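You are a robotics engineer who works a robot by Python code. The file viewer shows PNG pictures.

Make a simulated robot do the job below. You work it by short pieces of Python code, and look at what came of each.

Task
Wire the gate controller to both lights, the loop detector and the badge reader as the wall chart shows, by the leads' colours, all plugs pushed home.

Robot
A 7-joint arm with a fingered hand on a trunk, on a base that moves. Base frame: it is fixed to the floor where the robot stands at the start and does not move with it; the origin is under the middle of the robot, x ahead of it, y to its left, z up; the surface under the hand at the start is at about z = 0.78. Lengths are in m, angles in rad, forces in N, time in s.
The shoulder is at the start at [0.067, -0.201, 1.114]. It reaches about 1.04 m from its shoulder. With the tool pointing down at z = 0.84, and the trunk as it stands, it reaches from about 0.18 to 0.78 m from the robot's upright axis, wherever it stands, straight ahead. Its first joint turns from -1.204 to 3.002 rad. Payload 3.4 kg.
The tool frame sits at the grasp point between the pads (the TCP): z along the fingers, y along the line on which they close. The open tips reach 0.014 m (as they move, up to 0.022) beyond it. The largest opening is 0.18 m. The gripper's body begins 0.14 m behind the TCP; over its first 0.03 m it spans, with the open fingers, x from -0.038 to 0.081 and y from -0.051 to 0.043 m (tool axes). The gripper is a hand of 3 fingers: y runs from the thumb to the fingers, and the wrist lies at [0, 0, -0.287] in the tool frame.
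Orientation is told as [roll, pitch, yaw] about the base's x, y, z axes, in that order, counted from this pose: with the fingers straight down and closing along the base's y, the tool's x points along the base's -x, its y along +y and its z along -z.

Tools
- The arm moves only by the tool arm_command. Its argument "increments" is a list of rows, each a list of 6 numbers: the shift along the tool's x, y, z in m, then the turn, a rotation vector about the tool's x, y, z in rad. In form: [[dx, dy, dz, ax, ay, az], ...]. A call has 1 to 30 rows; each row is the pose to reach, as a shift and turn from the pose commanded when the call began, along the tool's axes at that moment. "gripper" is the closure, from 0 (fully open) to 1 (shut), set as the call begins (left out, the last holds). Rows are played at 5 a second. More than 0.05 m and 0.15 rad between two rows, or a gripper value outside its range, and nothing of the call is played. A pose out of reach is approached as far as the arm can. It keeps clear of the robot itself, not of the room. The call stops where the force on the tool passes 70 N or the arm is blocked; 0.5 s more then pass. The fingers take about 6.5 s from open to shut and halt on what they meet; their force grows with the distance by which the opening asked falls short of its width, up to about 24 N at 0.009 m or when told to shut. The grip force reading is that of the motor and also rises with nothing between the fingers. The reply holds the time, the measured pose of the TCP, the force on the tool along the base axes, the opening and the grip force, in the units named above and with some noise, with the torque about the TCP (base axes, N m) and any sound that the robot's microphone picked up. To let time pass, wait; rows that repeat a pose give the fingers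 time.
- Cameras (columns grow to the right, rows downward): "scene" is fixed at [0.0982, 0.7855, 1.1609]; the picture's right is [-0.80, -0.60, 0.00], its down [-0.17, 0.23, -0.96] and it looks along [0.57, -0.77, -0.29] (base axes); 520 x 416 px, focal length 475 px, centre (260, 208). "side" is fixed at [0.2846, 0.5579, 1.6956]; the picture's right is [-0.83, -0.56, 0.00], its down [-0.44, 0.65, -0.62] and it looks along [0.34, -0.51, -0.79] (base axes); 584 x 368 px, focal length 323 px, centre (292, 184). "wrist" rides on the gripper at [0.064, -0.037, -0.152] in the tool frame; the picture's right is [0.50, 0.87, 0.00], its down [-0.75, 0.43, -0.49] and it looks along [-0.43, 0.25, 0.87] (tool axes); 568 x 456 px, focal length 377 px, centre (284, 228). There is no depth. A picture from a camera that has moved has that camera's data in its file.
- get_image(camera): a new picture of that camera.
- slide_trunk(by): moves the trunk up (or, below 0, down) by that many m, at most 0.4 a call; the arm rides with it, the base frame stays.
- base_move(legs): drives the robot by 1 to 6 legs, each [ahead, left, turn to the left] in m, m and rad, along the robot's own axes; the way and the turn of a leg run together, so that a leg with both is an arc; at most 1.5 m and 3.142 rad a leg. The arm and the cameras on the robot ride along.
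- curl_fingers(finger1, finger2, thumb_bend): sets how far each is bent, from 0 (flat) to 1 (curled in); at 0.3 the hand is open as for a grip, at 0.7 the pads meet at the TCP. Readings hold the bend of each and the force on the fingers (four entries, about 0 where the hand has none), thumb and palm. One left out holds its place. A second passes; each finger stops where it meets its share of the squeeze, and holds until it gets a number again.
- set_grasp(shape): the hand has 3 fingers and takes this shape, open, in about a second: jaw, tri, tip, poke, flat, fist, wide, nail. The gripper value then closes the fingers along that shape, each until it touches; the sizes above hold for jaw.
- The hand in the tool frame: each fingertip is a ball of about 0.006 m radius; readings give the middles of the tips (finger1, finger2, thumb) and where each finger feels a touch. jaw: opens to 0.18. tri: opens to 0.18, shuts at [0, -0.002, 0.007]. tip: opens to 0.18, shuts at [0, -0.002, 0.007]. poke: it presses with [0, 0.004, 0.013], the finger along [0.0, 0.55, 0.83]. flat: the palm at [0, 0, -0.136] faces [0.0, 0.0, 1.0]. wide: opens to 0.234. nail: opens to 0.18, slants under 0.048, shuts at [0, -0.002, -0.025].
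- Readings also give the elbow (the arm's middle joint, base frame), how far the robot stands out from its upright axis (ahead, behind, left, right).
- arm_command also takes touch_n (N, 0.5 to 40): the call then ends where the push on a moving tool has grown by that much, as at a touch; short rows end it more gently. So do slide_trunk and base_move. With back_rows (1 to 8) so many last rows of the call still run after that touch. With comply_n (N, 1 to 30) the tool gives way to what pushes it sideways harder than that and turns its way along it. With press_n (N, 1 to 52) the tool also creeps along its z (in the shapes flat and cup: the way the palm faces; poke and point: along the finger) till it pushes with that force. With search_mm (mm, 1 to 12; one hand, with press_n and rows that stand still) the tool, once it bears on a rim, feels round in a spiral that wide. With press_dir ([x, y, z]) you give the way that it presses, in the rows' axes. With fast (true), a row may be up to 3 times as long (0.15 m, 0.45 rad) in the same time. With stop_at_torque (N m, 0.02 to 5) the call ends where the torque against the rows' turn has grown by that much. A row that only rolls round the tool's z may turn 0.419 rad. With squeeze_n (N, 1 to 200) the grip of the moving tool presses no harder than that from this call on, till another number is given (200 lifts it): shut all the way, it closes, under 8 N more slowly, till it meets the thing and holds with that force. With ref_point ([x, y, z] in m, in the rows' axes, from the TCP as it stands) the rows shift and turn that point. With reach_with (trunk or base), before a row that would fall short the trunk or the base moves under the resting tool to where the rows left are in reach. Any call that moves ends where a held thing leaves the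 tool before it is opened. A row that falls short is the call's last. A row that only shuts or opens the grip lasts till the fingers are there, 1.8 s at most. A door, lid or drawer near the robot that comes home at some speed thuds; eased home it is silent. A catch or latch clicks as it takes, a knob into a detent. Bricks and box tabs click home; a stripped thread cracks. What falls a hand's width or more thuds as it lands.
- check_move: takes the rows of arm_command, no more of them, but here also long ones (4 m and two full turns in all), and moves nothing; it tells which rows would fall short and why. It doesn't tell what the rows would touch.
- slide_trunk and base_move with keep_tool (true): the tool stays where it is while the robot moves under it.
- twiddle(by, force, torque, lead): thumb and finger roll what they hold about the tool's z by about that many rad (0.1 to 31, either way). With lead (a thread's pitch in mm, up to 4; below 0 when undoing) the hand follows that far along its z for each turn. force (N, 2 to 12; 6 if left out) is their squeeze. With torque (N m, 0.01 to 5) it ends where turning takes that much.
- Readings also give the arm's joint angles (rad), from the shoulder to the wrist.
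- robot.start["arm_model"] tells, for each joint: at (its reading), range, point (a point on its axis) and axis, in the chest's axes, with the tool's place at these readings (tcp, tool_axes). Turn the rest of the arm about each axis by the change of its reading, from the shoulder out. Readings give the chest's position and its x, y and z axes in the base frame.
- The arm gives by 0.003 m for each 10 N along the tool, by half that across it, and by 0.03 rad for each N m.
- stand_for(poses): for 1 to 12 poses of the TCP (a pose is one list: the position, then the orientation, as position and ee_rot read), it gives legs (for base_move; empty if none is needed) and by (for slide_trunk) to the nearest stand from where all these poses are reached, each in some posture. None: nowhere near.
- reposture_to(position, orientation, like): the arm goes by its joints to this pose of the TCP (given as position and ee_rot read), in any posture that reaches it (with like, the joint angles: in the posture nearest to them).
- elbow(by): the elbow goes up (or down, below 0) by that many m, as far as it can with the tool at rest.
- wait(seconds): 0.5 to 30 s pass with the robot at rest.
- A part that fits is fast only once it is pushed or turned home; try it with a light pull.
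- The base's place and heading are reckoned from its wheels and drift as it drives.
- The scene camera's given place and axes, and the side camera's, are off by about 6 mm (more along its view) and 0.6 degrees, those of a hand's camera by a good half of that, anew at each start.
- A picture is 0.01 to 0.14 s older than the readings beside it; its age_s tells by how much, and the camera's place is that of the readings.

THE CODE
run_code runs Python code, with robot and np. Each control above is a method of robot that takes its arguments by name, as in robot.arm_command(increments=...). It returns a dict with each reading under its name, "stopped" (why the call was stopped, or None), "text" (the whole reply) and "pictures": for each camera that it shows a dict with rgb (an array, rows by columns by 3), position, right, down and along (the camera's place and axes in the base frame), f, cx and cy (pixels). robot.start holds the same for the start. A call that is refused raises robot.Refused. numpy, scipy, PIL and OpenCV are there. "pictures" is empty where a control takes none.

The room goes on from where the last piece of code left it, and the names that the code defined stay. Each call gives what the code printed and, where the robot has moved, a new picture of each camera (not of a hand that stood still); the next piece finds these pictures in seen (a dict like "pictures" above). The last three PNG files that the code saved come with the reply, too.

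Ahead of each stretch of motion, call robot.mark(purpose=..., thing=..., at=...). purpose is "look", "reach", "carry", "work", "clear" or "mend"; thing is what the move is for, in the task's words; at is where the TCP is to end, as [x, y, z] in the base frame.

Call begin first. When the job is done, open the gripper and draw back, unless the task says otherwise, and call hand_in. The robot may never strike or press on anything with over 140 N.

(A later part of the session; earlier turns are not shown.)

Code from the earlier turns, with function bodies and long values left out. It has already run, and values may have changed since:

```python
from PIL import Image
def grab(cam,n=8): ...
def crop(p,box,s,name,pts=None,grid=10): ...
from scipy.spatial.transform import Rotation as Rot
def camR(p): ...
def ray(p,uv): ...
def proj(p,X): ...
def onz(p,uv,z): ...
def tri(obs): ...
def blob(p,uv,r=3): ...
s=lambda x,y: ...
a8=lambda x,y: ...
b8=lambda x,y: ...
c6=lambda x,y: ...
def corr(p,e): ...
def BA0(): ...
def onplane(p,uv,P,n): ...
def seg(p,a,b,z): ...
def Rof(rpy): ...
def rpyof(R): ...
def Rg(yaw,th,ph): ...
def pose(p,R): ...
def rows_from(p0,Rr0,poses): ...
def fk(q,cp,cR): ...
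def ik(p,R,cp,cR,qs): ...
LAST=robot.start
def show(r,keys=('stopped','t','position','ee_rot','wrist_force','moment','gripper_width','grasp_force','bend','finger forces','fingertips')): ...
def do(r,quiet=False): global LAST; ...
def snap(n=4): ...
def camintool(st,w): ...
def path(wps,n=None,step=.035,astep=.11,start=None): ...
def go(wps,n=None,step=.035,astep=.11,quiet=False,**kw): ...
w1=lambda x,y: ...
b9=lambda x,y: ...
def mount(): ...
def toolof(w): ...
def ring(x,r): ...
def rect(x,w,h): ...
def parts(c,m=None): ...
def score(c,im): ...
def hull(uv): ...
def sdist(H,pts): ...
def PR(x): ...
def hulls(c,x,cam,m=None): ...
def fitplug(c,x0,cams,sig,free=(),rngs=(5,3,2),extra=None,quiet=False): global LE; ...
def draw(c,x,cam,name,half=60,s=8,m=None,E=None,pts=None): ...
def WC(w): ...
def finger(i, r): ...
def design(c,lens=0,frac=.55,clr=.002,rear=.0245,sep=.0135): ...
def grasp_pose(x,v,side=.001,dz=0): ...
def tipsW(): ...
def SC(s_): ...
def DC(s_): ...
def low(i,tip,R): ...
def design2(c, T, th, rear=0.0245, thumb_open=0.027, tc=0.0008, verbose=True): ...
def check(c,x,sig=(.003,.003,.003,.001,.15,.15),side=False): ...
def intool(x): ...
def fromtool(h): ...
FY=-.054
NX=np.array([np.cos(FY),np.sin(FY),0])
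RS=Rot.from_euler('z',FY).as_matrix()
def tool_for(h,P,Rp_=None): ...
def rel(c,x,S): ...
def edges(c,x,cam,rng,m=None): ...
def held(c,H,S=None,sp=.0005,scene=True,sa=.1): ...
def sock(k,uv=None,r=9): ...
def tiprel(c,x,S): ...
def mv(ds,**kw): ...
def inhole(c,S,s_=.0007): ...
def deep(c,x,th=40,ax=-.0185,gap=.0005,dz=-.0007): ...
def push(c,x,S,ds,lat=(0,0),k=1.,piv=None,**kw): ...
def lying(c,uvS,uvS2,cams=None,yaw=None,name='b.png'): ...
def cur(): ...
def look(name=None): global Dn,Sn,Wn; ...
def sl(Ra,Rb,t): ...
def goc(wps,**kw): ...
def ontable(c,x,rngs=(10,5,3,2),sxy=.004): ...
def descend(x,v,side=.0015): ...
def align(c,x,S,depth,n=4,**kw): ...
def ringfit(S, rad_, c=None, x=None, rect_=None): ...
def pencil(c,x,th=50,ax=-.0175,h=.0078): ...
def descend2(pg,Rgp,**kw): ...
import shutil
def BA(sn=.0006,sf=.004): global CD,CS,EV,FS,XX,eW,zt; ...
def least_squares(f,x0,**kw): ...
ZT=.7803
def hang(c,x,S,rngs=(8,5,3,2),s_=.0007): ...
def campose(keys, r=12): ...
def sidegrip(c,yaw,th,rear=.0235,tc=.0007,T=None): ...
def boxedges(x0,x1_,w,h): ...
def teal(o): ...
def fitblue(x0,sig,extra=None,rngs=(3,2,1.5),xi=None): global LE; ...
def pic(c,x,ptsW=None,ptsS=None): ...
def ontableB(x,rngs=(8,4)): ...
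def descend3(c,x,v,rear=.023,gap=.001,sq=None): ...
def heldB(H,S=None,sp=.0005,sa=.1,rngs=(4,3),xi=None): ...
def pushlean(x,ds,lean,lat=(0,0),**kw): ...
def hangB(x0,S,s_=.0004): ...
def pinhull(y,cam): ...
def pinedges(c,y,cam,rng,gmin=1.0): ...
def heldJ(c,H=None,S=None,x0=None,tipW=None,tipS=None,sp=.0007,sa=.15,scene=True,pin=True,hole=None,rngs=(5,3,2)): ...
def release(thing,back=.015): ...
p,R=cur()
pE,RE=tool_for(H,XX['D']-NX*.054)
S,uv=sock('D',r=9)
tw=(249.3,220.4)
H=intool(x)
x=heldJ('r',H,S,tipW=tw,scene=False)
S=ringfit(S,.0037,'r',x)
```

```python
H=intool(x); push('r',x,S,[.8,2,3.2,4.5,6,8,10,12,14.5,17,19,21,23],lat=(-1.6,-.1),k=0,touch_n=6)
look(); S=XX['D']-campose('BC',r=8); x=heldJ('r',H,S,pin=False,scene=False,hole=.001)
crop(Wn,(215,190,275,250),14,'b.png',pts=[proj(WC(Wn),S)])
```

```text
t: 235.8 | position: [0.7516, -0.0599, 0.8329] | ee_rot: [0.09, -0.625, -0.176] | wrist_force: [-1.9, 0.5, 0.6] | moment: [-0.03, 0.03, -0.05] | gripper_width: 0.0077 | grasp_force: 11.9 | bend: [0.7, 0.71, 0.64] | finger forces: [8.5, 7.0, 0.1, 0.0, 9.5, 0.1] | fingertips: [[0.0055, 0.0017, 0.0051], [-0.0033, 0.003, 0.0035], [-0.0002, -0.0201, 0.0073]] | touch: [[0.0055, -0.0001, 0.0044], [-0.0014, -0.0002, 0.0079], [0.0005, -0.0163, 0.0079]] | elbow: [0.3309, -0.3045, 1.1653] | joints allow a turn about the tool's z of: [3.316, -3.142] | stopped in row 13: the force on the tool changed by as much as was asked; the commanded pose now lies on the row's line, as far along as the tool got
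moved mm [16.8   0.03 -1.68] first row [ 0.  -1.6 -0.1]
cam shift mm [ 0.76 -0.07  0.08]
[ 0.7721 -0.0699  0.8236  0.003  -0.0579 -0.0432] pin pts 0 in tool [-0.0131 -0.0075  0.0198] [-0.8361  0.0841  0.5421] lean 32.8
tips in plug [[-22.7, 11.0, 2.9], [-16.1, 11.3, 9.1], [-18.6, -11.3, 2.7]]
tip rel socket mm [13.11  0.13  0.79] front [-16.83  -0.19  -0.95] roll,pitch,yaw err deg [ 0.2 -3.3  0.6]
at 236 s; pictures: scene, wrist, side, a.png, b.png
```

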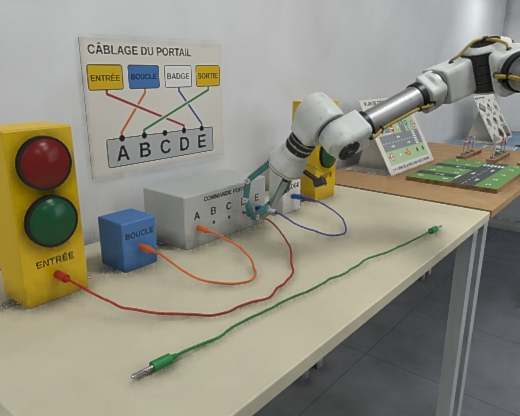

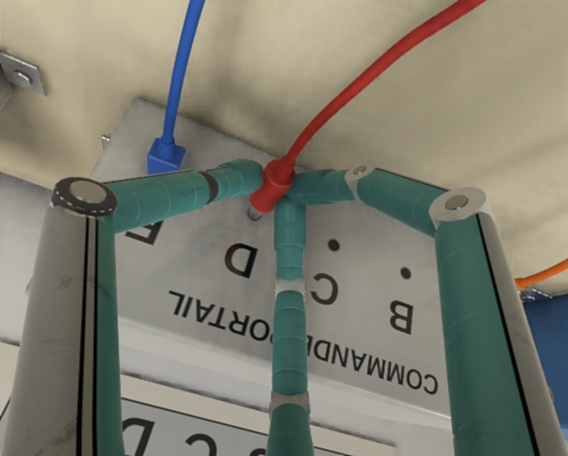

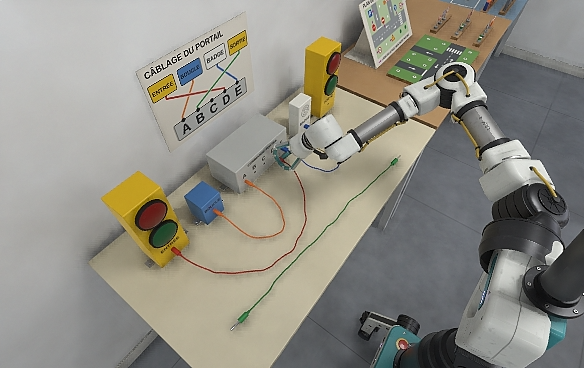

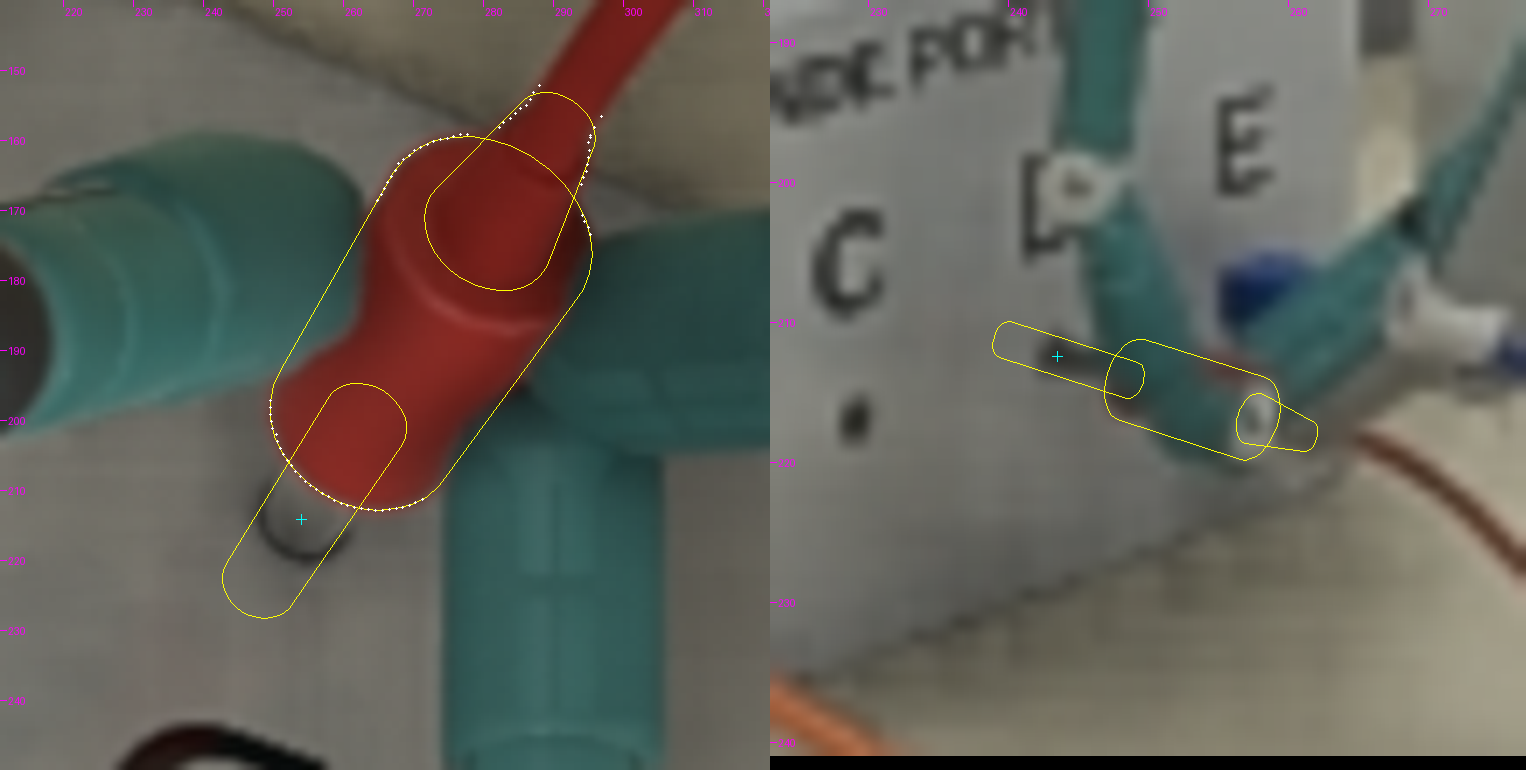

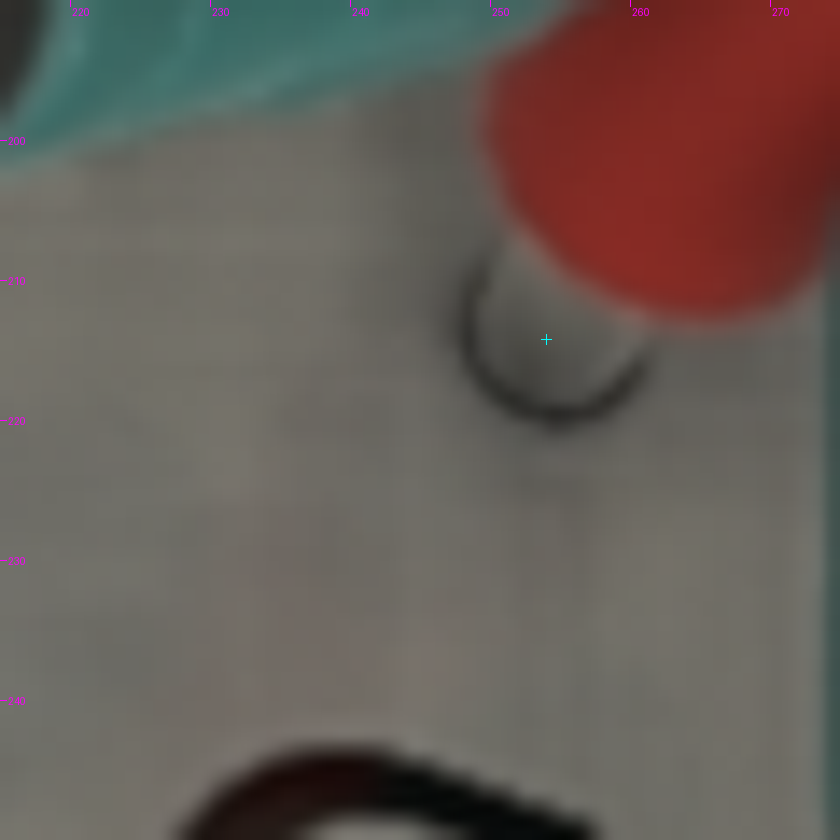

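```python
do(robot.curl_fingers(finger1=.703,finger2=.703,thumb_bend=.61))
look(); S=XX['D']-campose('BC',r=8); x=heldJ('r',x0=x,S=S,pin=False,scene=False,hole=.0006,sp=.0015); shutil.copy('a.png','b.png')
G=x[:3]-PR(x)[:,0]*.019; xn=np.r_[G+NX*.019,0,0,FY]
pd_,Rd_=deep('r',xn,th=39,ax=-.019,gap=.0004,dz=.0005); print(((pd_-cur()[0])@RS*1000).round(1),np.degrees(Rot.from_matrix(Rd_@cur()[1].T).as_rotvec()))
if tiprel('r',x,S)[0]>.009 and np.linalg.norm(pd_-cur()[0])<.01:
    go([(pd_,Rd_)],n=3,squeeze_n=21)
    do(robot.curl_fingers(finger1=.73,finger2=.725,thumb_bend=.78))
    look(); S=XX['D']-campose('BC',r=8); x=heldJ('r',x0=x,S=S,pin=False,scene=False,hole=.0006,sp=.0015)
```

```text
t: 237.1 | position: [0.7517, -0.0611, 0.8325] | ee_rot: [0.09, -0.625, -0.174] | wrist_force: [0.3, -1.1, -0.1] | mean force: [-0.76, 0.4, 0.45] | moment: [0.02, -0.02, -0.01] | gripper_width: 0.0163 | grasp_force: 0.0 | bend: [0.69, 0.7, 0.61] | finger forces: [0.1, 0.1, 0.1, 0.0, 0.1, 0.1] | fingertips: [[0.0062, 0.0045, 0.0077], [-0.0064, 0.0039, 0.0054], [-0.0002, -0.0265, 0.0066]] | elbow: [0.3309, -0.3045, 1.1653]
cam shift mm [ 0.47  0.49 -0.63]
[ 0.7722 -0.0704  0.8245  0.003  -0.0528 -0.0476] pin pts 0 in tool [-0.0131 -0.0075  0.0189] [-0.8346  0.0776  0.5454] lean 33.1
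tips in plug [[-21.3, 13.7, -0.2], [-12.1, 11.8, 8.5], [-19.0, -17.8, 2.0]]
tip rel socket mm [12.99 -0.    0.79] front [-16.97  -0.19  -0.8 ] roll,pitch,yaw err deg [ 0.2 -3.   0.4]
[-2.2  1.9 -3.2] [-4.4908 -2.7418  3.7619]
t: 238.2 | position: [0.7495, -0.0605, 0.8292] | ee_rot: [0.0, -0.68, -0.056] | wrist_force: [-0.2, 1.0, 0.4] | moment: [0.03, -0.01, 0.01] | gripper_width: 0.0163 | grasp_force: 0.1 | bend: [0.69, 0.7, 0.61] | finger forces: [0.0, 0.1, 0.1, 0.0, 0.0, 0.0] | fingertips: [[0.0064, 0.0042, 0.0087], [-0.0065, 0.004, 0.0076], [-0.0002, -0.0265, 0.0066]] | elbow: [0.3302, -0.3075, 1.1626] | joints allow a turn about the tool's z of: [4.712, -3.142]
t: 239.8 | position: [0.7496, -0.0604, 0.829] | ee_rot: [0.001, -0.682, -0.056] | wrist_force: [0.7, -0.1, -0.1] | mean force: [0.45, -0.67, -0.11] | moment: [-0.01, -0.01, -0.03] | gripper_width: 0.0067 | grasp_force: 18.1 | bend: [0.71, 0.71, 0.64] | finger forces: [10.5, 11.2, 0.0, 0.0, 15.6, 0.1] | fingertips: [[0.0036, 0.0013, 0.0053], [-0.0043, 0.0019, 0.0051], [-0.0006, -0.0186, 0.0076]] | touch: [[0.002, -0.0003, 0.0037], [-0.0037, -0.0002, 0.0067], [0.0002, -0.0157, 0.0057]] | elbow: [0.3298, -0.3028, 1.1656]
cam shift mm [ 0.27  1.25 -0.93]
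[ 0.7731 -0.0705  0.8254  0.003  -0.0305 -0.0752] pin pts 0 in tool [-0.0158 -0.0089  0.018 ] [-0.7955 -0.0191  0.6057] lean 37.3
tips in plug [[-23.3, 9.7, -1.7], [-17.1, 10.5, 3.3], [-18.2, -10.1, -0.9]]
tip rel socket mm [13.73 -0.08  0.75] front [-16.25   0.55  -0.16] roll,pitch,yaw err deg [ 0.2 -1.7 -1.2]
at 240 s; pictures: scene, wrist, side, b.png, a.png
```

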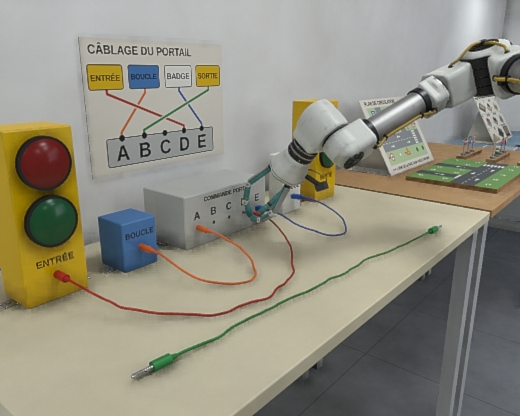

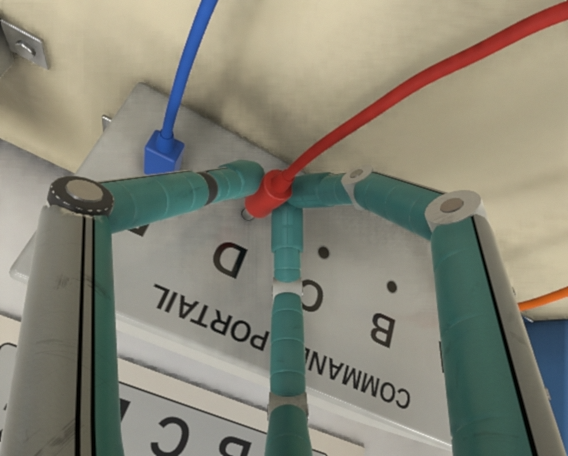

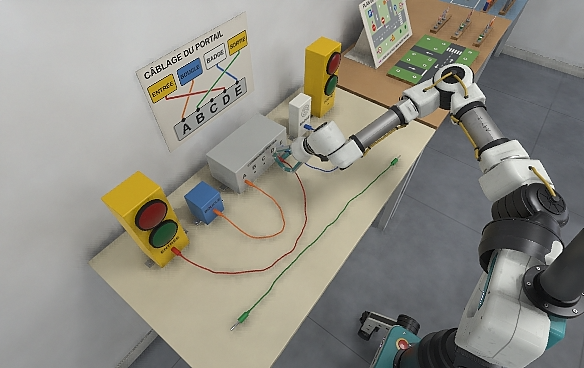

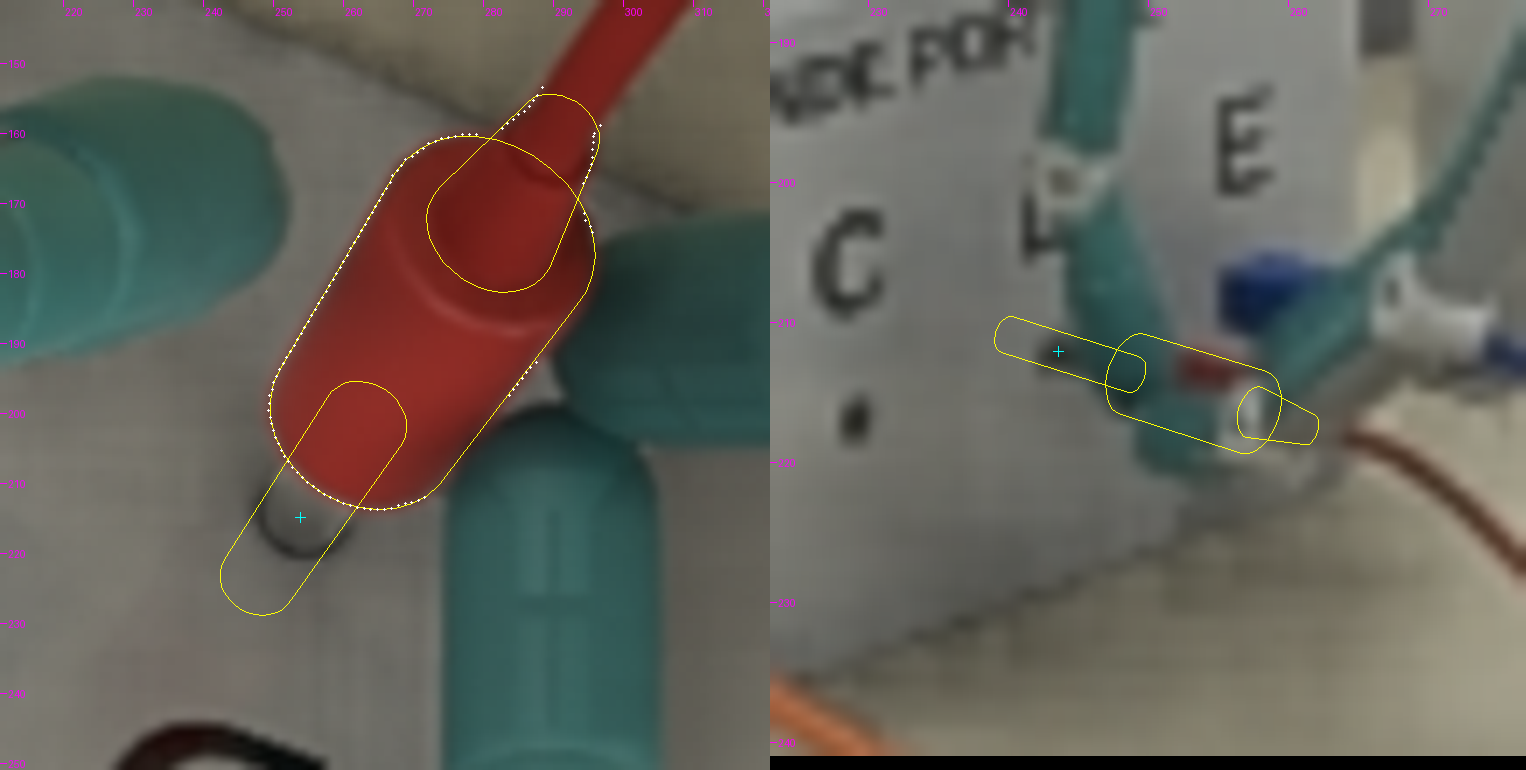

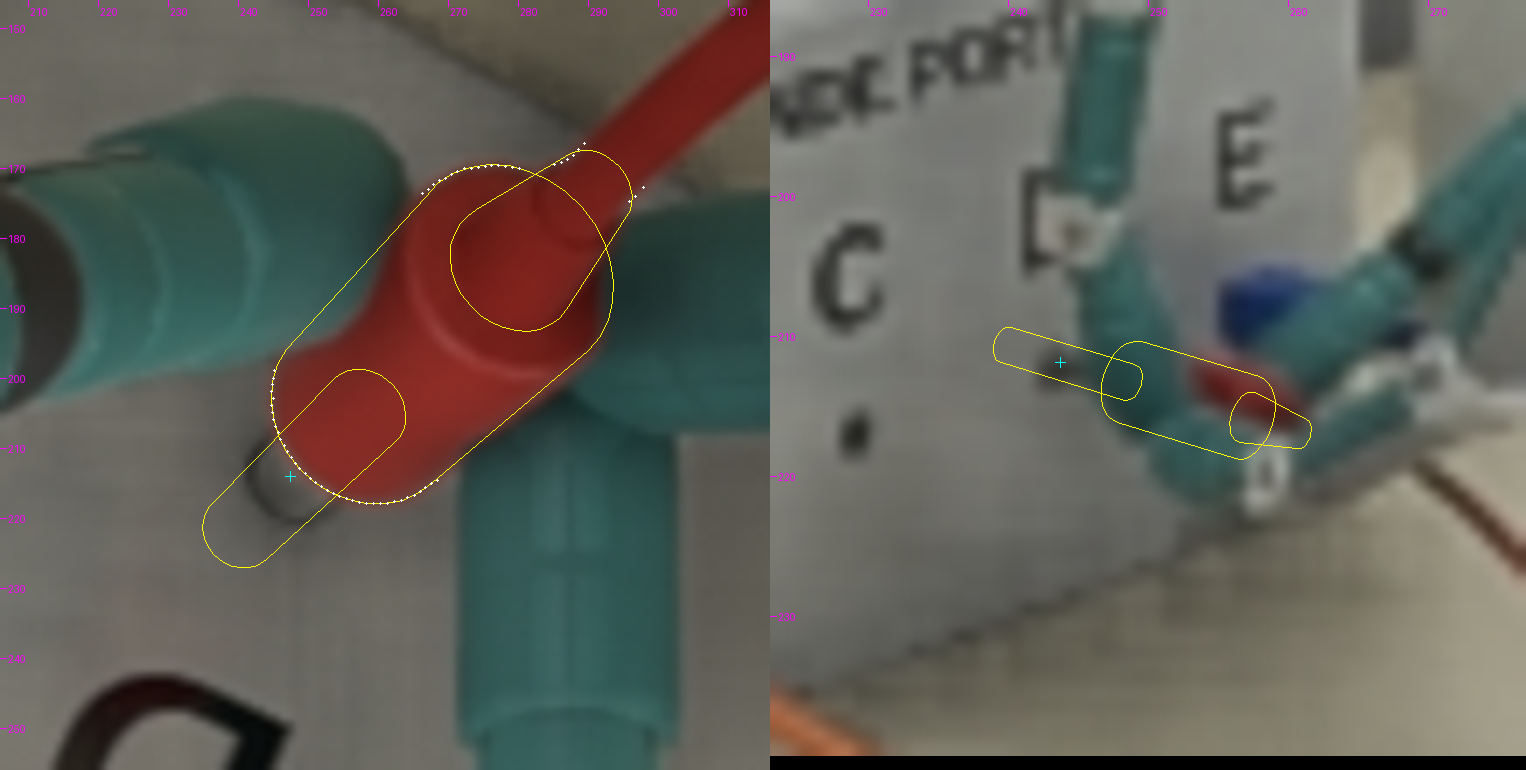

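```python
H=intool(x); mv([[d_,-.4,.9+min(1.2,.12*d_)] for d_ in (1,3,5.5,8,10.5,13,15.5,18,20,21.5,23)],touch_n=21)
look(); S=XX['D']-campose('BC',r=8); x=heldJ('r',H,S=S,pin=False,scene=False,hole=.0008,sp=.0015)
```

```text
t: 242.4 | position: [0.768, -0.0601, 0.8293] | ee_rot: [0.001, -0.671, -0.063] | wrist_force: [-11.4, 0.5, -2.4] | moment: [0.01, 0.08, -0.19] | gripper_width: 0.0068 | grasp_force: 19.2 | bend: [0.7, 0.71, 0.63] | finger forces: [10.5, 11.7, 0.1, 0.1, 16.7, 0.1] | fingertips: [[0.0055, 0.0006, 0.0049], [-0.0028, 0.0021, 0.0048], [-0.0003, -0.0204, 0.008]] | touch: [[0.0044, -0.001, 0.0042], [-0.0015, -0.0013, 0.0056], [0.0002, -0.016, 0.0059]] | elbow: [0.3419, -0.2974, 1.1629] | joints allow a turn about the tool's z of: [4.712, -3.142]
moved mm [17.76  1.23 -0.03] rot deg [ 0.14  0.62 -0.34]
cam shift mm [ 0.03 -0.23 -0.58]
[ 0.7886 -0.07    0.8247  0.0046 -0.0322 -0.0506] pin pts 0 in tool [-0.0137 -0.0086  0.0169] [-0.8032  0.0114  0.5956] lean 36.6
tips in plug [[-22.5, 9.5, -1.8], [-15.9, 10.9, 3.2], [-16.2, -11.6, -0.9]]
tip rel socket mm [28.88  0.53  0.44] front [-1.11  0.43 -0.53] roll,pitch,yaw err deg [ 0.3 -1.8  0.2]
at 242 s; pictures: scene, wrist, side, a.png
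```

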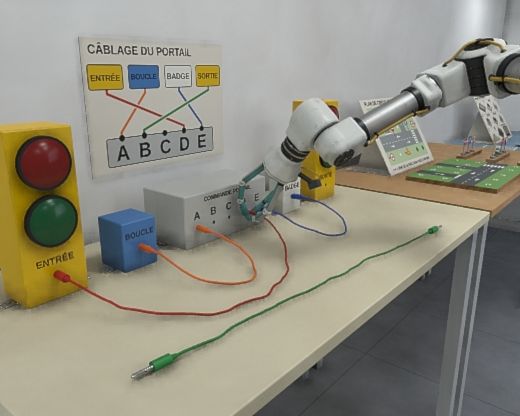

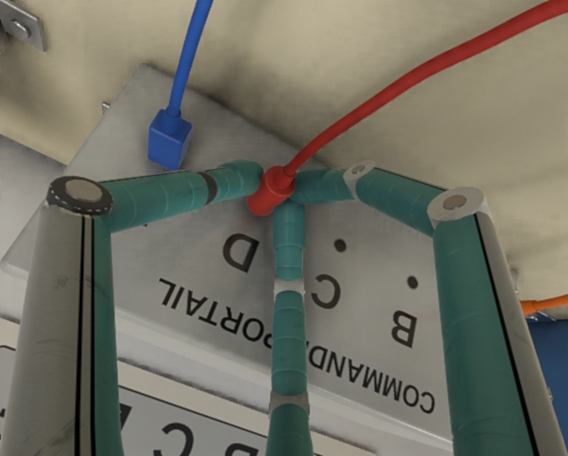

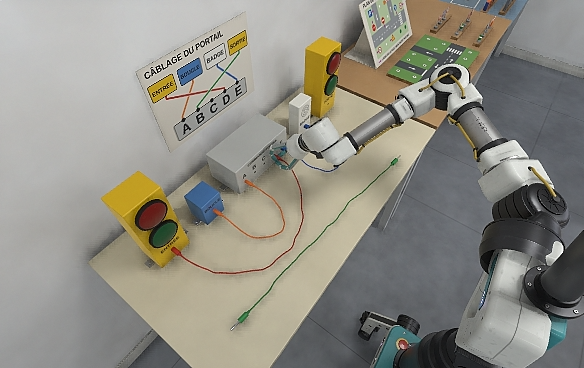

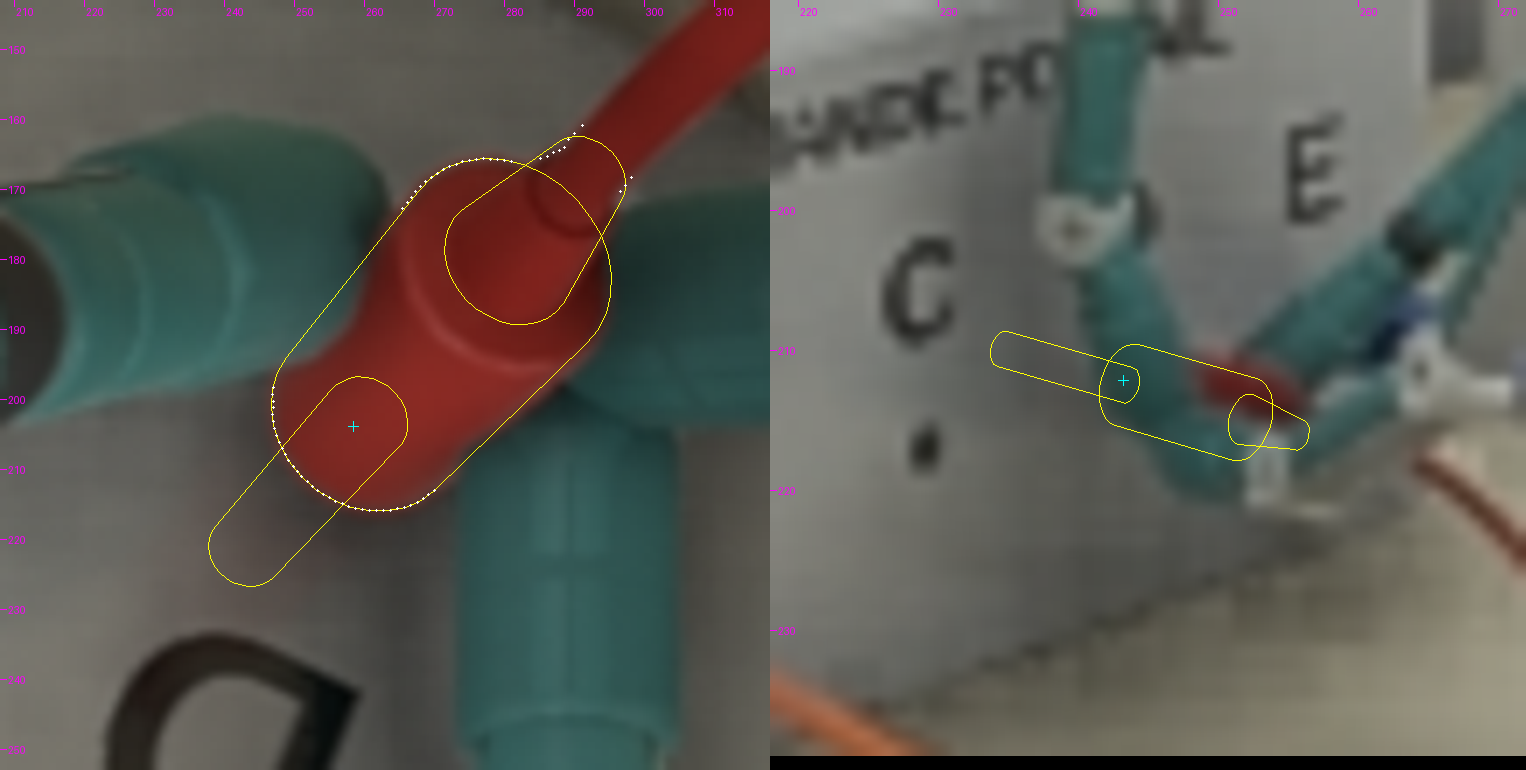

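```python
H=intool(x); r=mv([[d_,0,-.7] for d_ in (1,2,3)],touch_n=9)
look(); S=XX['D']-campose('BC',r=8); x=heldJ('r',H,S=S,pin=False,scene=False,hole=.0008,sp=.0015)
if 'snap' in r['text']:
    F=-np.array(r['wrist_force'])@NX; b_=F/1.75+2.4
    robot.mark(purpose="work",thing="light pull on the red plug in socket D",at=[float(a) for a in cur()[0]-NX*.004])
    mv([[-b_*k,0,-.6*k] for k in (.3,.6,.85,1)])
    look(); S=XX['D']-campose('BC',r=8); x=heldJ('r',x0=x,S=S,pin=False,scene=False,hole=.0008,sp=.0015)
xg2=np.array([.41,-.327,ZT+.0072,0,0,-1.7]); xg2,_=fitplug('g',xg2,[SC(Sn),DC(Dn)],np.array([.01,.01,.0003,.001,.005,.15]),rngs=(2.5,2))
ims=[draw('g',xg2,cm,None,half=22,s=14) for cm in [SC(Sn),DC(Dn)]]; im=Image.new('RGB',(1232,616)); im.paste(ims[0],(0,0)); im.paste(ims[1],(616,0)); im.save('b.png')
```

```text
t: 243.5 | position: [0.7715, -0.062, 0.8287] | ee_rot: [-0.002, -0.672, -0.059] | wrist_force: [-9.2, 0.2, -1.4] | moment: [0.0, 0.06, -0.14] | gripper_width: 0.0068 | grasp_force: 19.2 | bend: [0.7, 0.71, 0.63] | finger forces: [10.3, 11.4, 0.0, 0.1, 16.6, 0.1] | fingertips: [[0.0055, 0.0006, 0.0049], [-0.0028, 0.0021, 0.0048], [-0.0003, -0.0204, 0.008]] | touch: [[0.0034, -0.0011, 0.0038], [-0.0026, -0.0004, 0.006], [0.0, -0.0163, 0.0063]] | elbow: [0.3409, -0.2947, 1.1636] | joints allow a turn about the tool's z of: [4.712, -3.142] | heard: snap
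moved mm [ 3.05 -1.75 -0.38] rot deg [-0.23 -0.12  0.12]
cam shift mm [ 0.43  1.28 -0.17]
[ 0.7909 -0.072   0.8248  0.0008 -0.0297 -0.0456] pin pts 0 in tool [-0.0135 -0.0088  0.0162] [-0.8003  0.0142  0.5994] lean 36.8
tips in plug [[-21.9, 9.7, -2.4], [-15.3, 11.1, 2.6], [-15.7, -11.4, -1.4]]
tip rel socket mm [31.76  0.33  0.91] front [1.77 0.08 0.02] roll,pitch,yaw err deg [ 0.  -1.7  0.5]
t: 244.3 | position: [0.77, -0.0609, 0.8298] | ee_rot: [0.0, -0.679, -0.056] | wrist_force: [1.5, 2.4, -4.0] | moment: [0.06, 0.03, 0.0] | gripper_width: 0.0071 | grasp_force: 18.2 | bend: [0.7, 0.71, 0.63] | finger forces: [10.5, 10.9, 0.0, 0.0, 15.0, 0.1] | fingertips: [[0.0064, 0.0019, 0.0047], [-0.0039, 0.0017, 0.0046], [-0.0003, -0.0204, 0.008]] | touch: [[0.0028, -0.0009, 0.0041], [-0.0024, -0.0017, 0.0058], [0.0005, -0.0155, 0.0062]] | elbow: [0.3383, -0.2961, 1.1619] | joints allow a turn about the tool's z of: [4.712, -3.142]
moved mm [-1.01  0.99  0.61] rot deg [ 0.11 -0.37  0.18]
cam shift mm [ 0.32  0.14 -0.76]
[ 0.7907 -0.0708  0.8256  0.0008 -0.0187 -0.0443] pin pts 0 in tool [-0.0141 -0.0087  0.0166] [-0.7898  0.0125  0.6132] lean 37.8
tips in plug [[-23.4, 10.9, -3.2], [-15.3, 10.6, 3.2], [-16.3, -11.5, -1.7]]
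tip rel socket mm [31.4   0.37  0.71] front [1.41 0.08 0.15] roll,pitch,yaw err deg [ 0.  -1.1  0.6]
fit g [ 0.4111 -0.3397  0.7876 -0.      0.0003 -1.6957] n [[18, 0], [13, 1]] rms 0.36
at 244 s; pictures: scene, wrist, side, a.png, b.png
```

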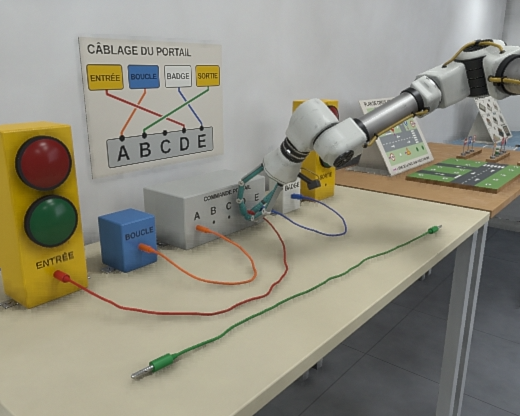

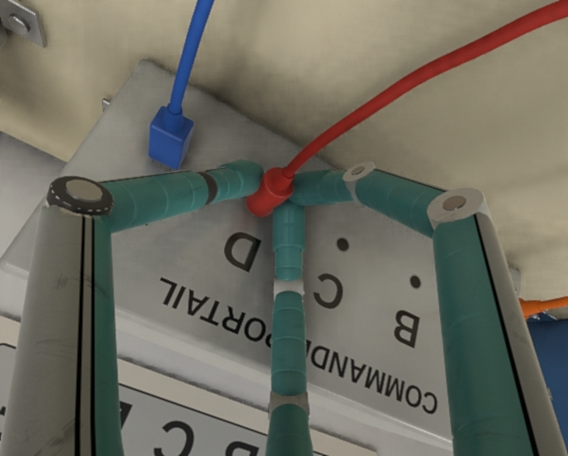

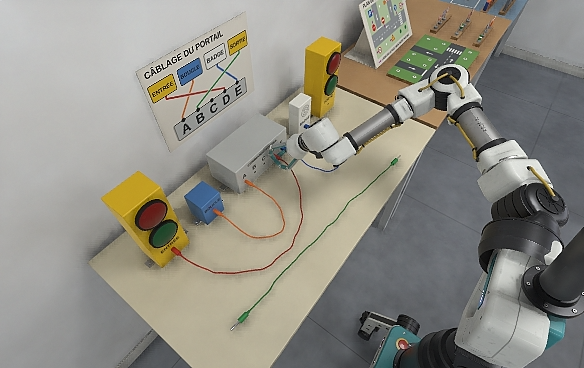

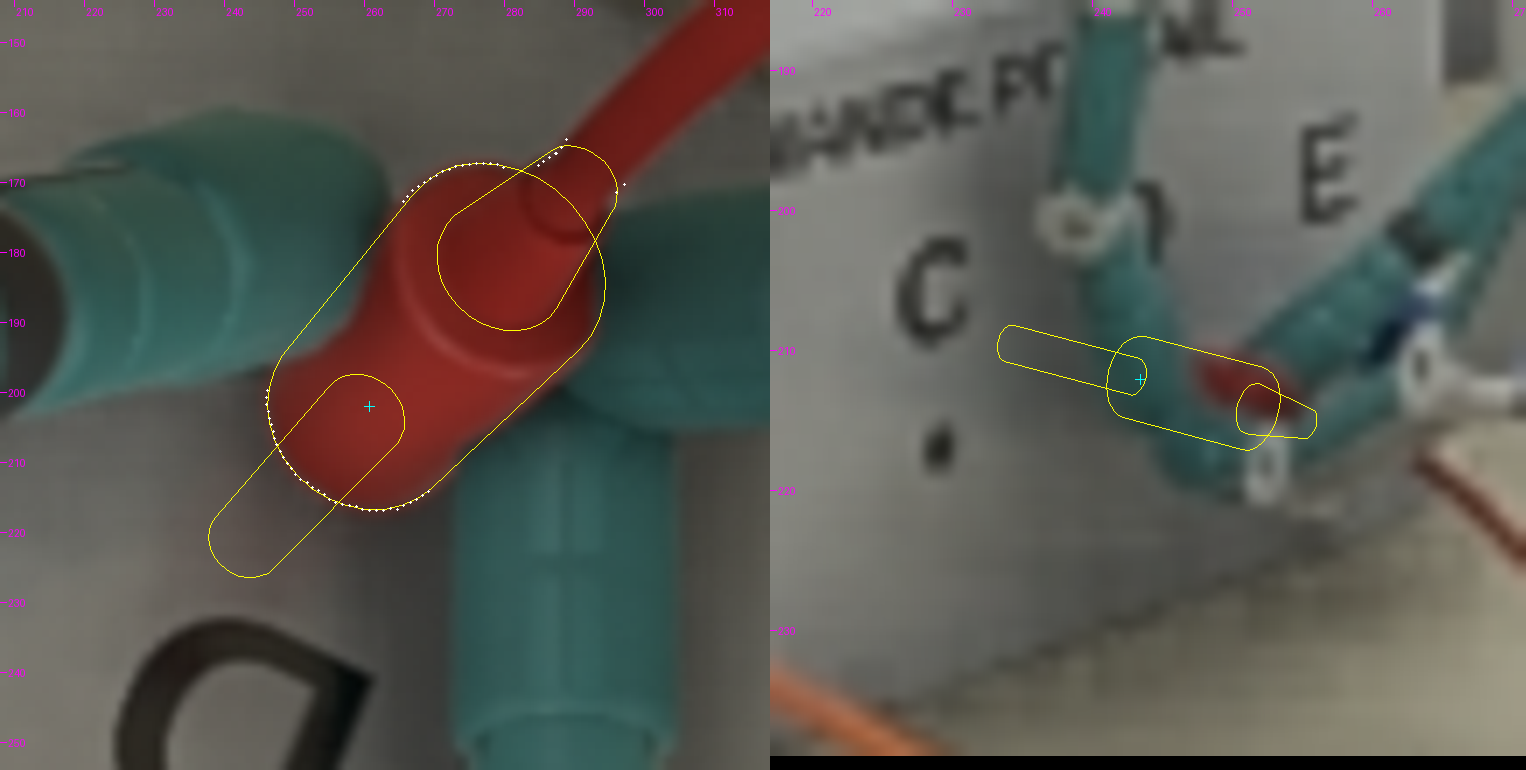

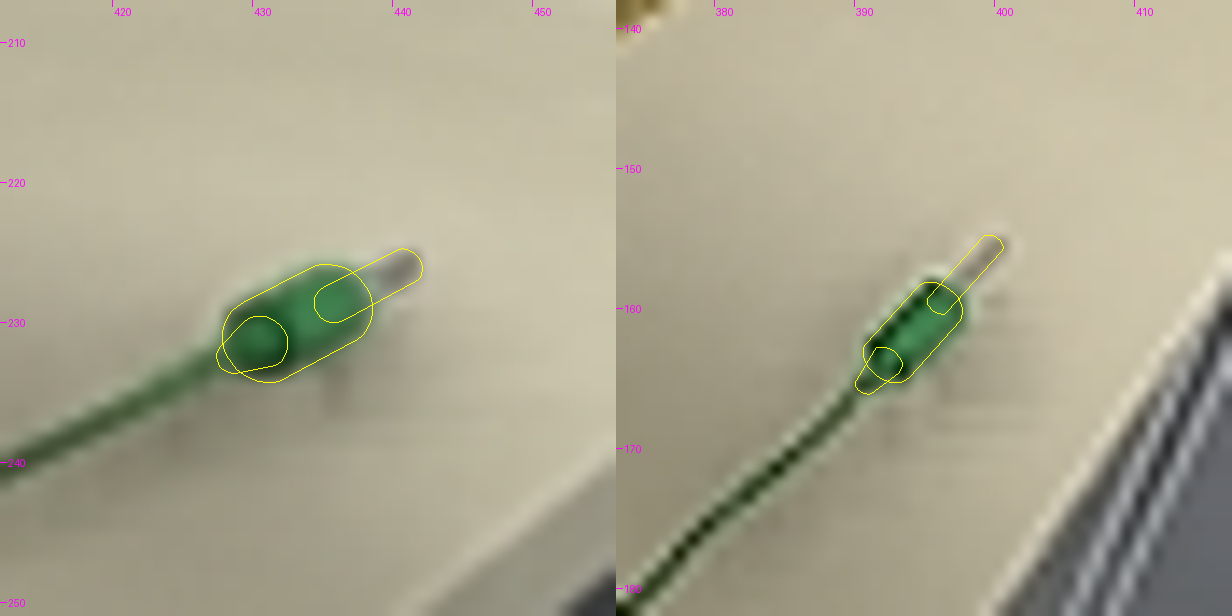

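```python
mv([[-1.8,1,-1.4]])
look(); S=XX['D']-campose('BC',r=8); x=heldJ('r',x0=x,S=S,pin=False,scene=False,hole=.0008,sp=.0015)
release("red plug in socket D")
look(); S=XX['D']; x=heldJ('r',x0=x,S=S,pin=False,scene=True,hole=.001,sp=.003)
vg=sidegrip('g',-2,37,rear=.023,tc=.0012); pg,Rgp=grasp_pose(xg2,vg,side=.0015); p,R=cur()
wps=[(p+[-.05,-.01,.012],sl(R,Rgp,.05)),(np.array([.54,-.18,.875]),sl(R,Rgp,.6)),(pg+[.012,.016,.036],sl(R,Rgp,.99)),(pg+[0,0,.018],Rgp)]
print(robot.check_move(increments=path(wps,19,.035,.11))['text']); print(robot.check_move(increments=rows_from(p,R,wps+[(pg-[0,0,.003],Rgp)]))['text'])
```

```text
t: 244.8 | position: [0.7686, -0.0614, 0.8298] | ee_rot: [0.0, -0.684, -0.057] | wrist_force: [4.0, 0.6, 0.1] | moment: [0.03, -0.01, 0.04] | gripper_width: 0.0068 | grasp_force: 18.7 | bend: [0.71, 0.71, 0.63] | finger forces: [10.5, 10.7, 0.1, 0.0, 15.4, 0.1] | fingertips: [[0.0037, 0.0022, 0.0052], [-0.0039, 0.0017, 0.0046], [-0.0003, -0.0204, 0.008]] | touch: [[0.0027, -0.0008, 0.0045], [-0.0027, -0.0006, 0.0055], [-0.0002, -0.0152, 0.0058]] | elbow: [0.3385, -0.2965, 1.1604] | joints allow a turn about the tool's z of: [4.712, -3.142]
moved mm [-0.92 -0.33  0.46] rot deg [-0.02 -0.25  0.03]
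cam shift mm [ 0.49  0.6  -1.4 ]
[ 0.7906 -0.0713  0.8262  0.0008 -0.0218 -0.0463] pin pts 0 in tool [-0.0147 -0.0089  0.0171] [-0.7891  0.01    0.6142] lean 37.9
tips in plug [[-21.7, 11.3, -2.0], [-16.1, 10.7, 3.2], [-17.1, -11.4, -1.7]]
tip rel socket mm [31.44  0.29  0.77] front [1.45 0.05 0.12] roll,pitch,yaw err deg [ 0.  -1.3  0.4]
t: 246.2 | position: [0.7673, -0.0594, 0.8282] | ee_rot: [0.0, -0.679, -0.054] | wrist_force: [-0.2, 0.9, -0.5] | mean force: [1.22, 0.54, 0.2] | moment: [0.0, 0.0, 0.0] | gripper_width: 0.0162 | grasp_force: 1.3 | bend: [0.7, 0.7, 0.6] | finger forces: [0.1, 1.3, 0.1, 0.0, 0.0, 0.1] | fingertips: [[0.0061, 0.0029, 0.0075], [-0.0049, 0.0031, 0.005], [0.0005, -0.0277, 0.0079]] | touch: [-, [-0.002, 0.0003, 0.0058], -] | elbow: [0.3385, -0.2965, 1.1604]
t: 247.7 | position: [0.7517, -0.0555, 0.8575] | ee_rot: [0.0, -0.679, -0.054] | wrist_force: [0.4, 0.2, 0.3] | moment: [0.01, 0.05, 0.01] | gripper_width: 0.0175 | grasp_force: 0.2 | bend: [0.7, 0.7, 0.6] | finger forces: [0.0, 0.1, 0.1, 0.0, 0.0, 0.0] | fingertips: [[0.0061, 0.0029, 0.0075], [-0.0053, 0.003, 0.0076], [0.0, -0.0294, 0.008]] | elbow: [0.3294, -0.3052, 1.1792] | joints allow a turn about the tool's z of: [4.712, -3.142]
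[ 0.7889 -0.0712  0.8259  0.0008  0.0052 -0.0369] pin pts 0 in tool [-0.0093 -0.0127  0.0486] [-0.775   0.0186  0.6317] lean 39.2
tips in plug [[-37.6, 16.3, 22.1], [-28.7, 16.3, 29.2], [-33.2, -16.1, 25.6]]
tip rel socket mm [29.24 -0.03  1.12] front [-0.76 -0.54  1.28] roll,pitch,yaw err deg [0.  0.3 1. ]
design 3.0 [[-23.0, 13.0, 0.6], [-14.2, 12.3, 7.2], [-18.9, -10.4, 2.1]]
every row is in reach
fingertips at the last pose, as now bent (base frame): [[0.428, -0.319, 0.807], [0.426, -0.329, 0.814], [0.396, -0.319, 0.808]]
every row is in reach
fingertips at the last pose, as now bent (base frame): [[0.428, -0.319, 0.786], [0.426, -0.329, 0.793], [0.396, -0.319, 0.787]]
at 248 s; pictures: scene, wrist, side, a.png
```

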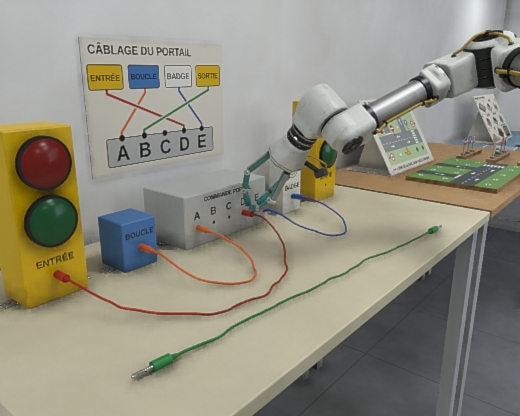

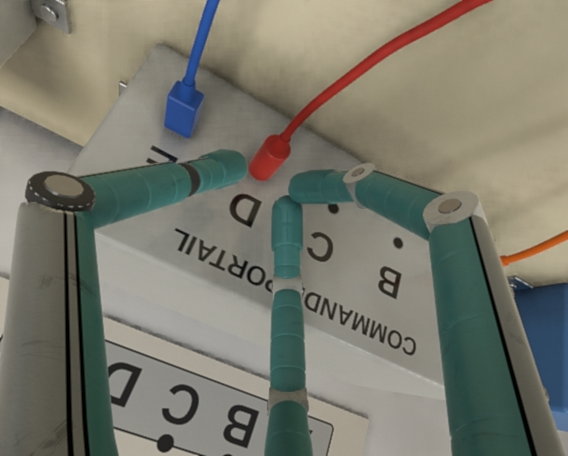

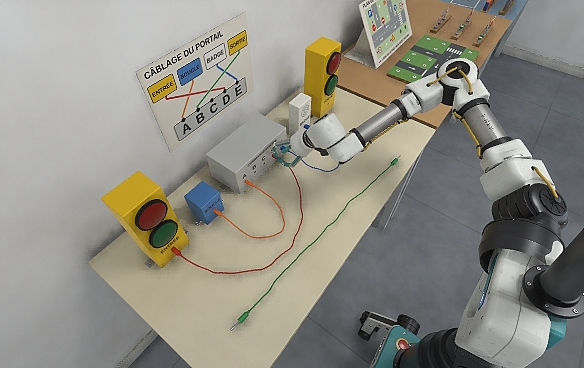

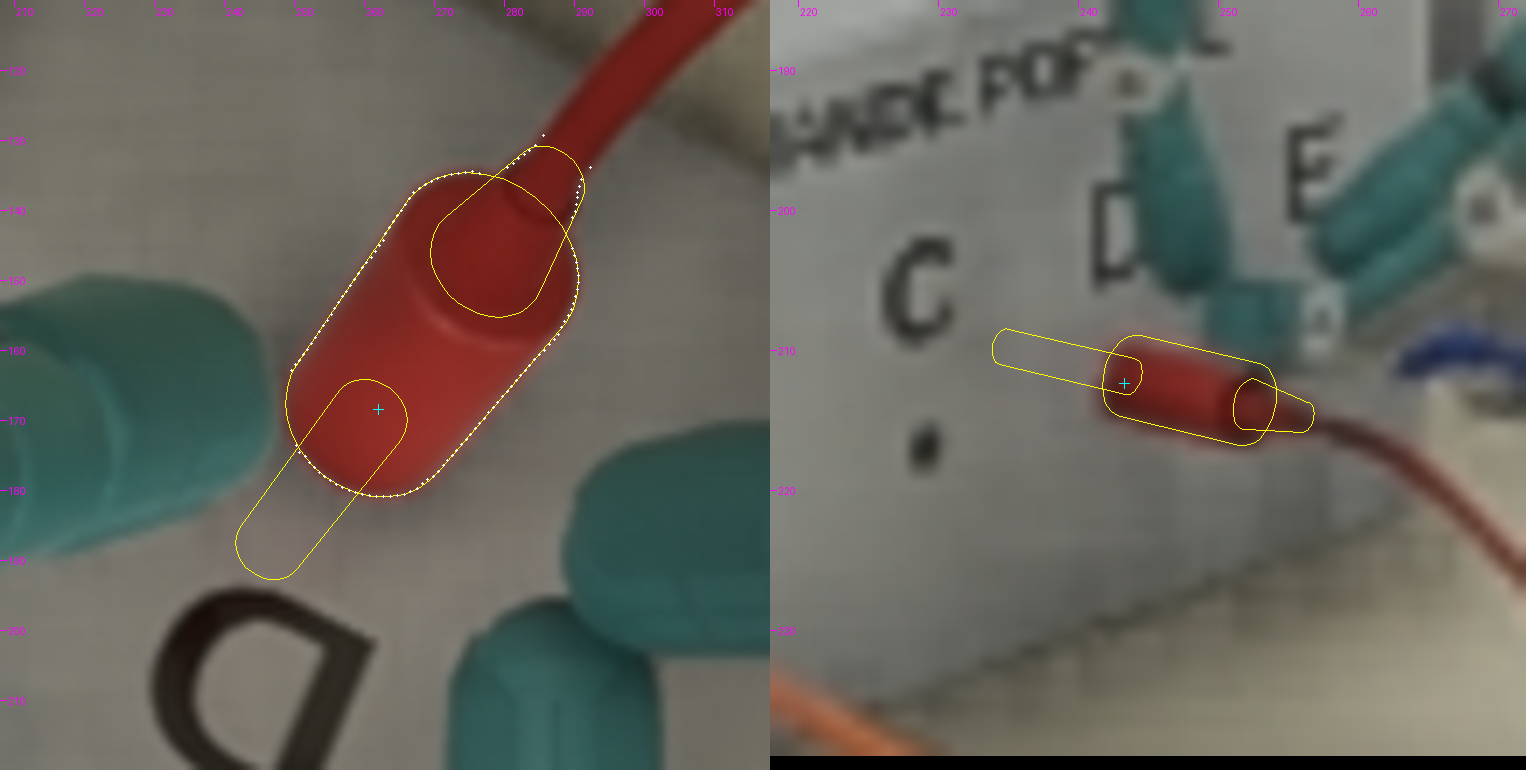

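```python
for nm,uvs in [('red',[(220,272.5),(242,273),(263,270),(283,257),(297,238)]),('green',[(265,293),(290,266),(315,238),(345,207)]),('blue',[(338,165)]),('edge',[(275,365),(405,180)])]:
    print(nm,[onz(CD,uv,ZT+.003)[:2].round(3).tolist() for uv in uvs])
robot.mark(purpose="reach",thing="green lead's right plug",at=[float(a) for a in pg])
r=goc(wps,n=19,squeeze_n=15)
do(robot.curl_fingers(finger1=.712,finger2=.712,thumb_bend=.603))
look(); x=ontable('g',xg2); print([k for k in LAST])
```

```text
red [[0.667, 0.367], [0.612, 0.332], [0.566, 0.29], [0.541, 0.223], [0.541, 0.145]]
green [[0.52, 0.342], [0.507, 0.235], [0.494, 0.113], [0.471, -0.045]]
blue [[0.582, -0.197]]
edge [[0.391, 0.472], [0.346, -0.27]]
t: 251.9 | position: [0.4246, -0.319, 0.8164] | ee_rot: [0.068, -0.645, -1.766] | wrist_force: [-0.2, -0.1, 0.0] | moment: [0.0, -0.01, 0.01] | gripper_width: 0.0175 | grasp_force: 0.0 | bend: [0.7, 0.7, 0.6] | finger forces: [0.0, 0.1, 0.0, 0.1, 0.1, 0.1] | fingertips: [[0.0061, 0.0029, 0.0075], [-0.0053, 0.003, 0.0076], [0.0, -0.0294, 0.008]] | elbow: [0.186, -0.393, 1.1333] | joints allow a turn about the tool's z of: [1.745, -4.189]
t: 252.8 | position: [0.4245, -0.3189, 0.8163] | ee_rot: [0.067, -0.645, -1.764] | wrist_force: [0.9, 0.0, 0.1] | mean force: [-0.01, -0.04, -0.11] | moment: [-0.02, 0.0, 0.01] | gripper_width: 0.0163 | grasp_force: 0.1 | bend: [0.7, 0.7, 0.6] | finger forces: [0.0, 0.0, 0.0, 0.1, 0.0, 0.0] | fingertips: [[0.0064, 0.0014, 0.0066], [-0.0051, 0.0022, 0.0059], [0.0, -0.0294, 0.008]] | elbow: [0.186, -0.393, 1.1333]
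fit g [ 0.4107 -0.3399  0.7874 -0.     -0.0014 -1.719 ] n [[128, 21]] rms 0.27
tips in plug [[-23.5, 11.7, 19.6], [-14.8, 12.1, 27.1], [-17.8, -19.2, 20.7]]
['stopped', 'text', 't', 'position', 'ee_rot', 'wrist_force', 'mean force', 'moment', 'gripper_width', 'grasp_force', 'shape', 'bend', 'finger forces', 'fingertips', 'joint angles', 'elbow', 'trunk travel left (down, up)', 'robot x, y, heading', 'stands out', 'chest position', 'chest axes', 'pictures']
at 253 s; pictures: scene, wrist, side, a.png
```

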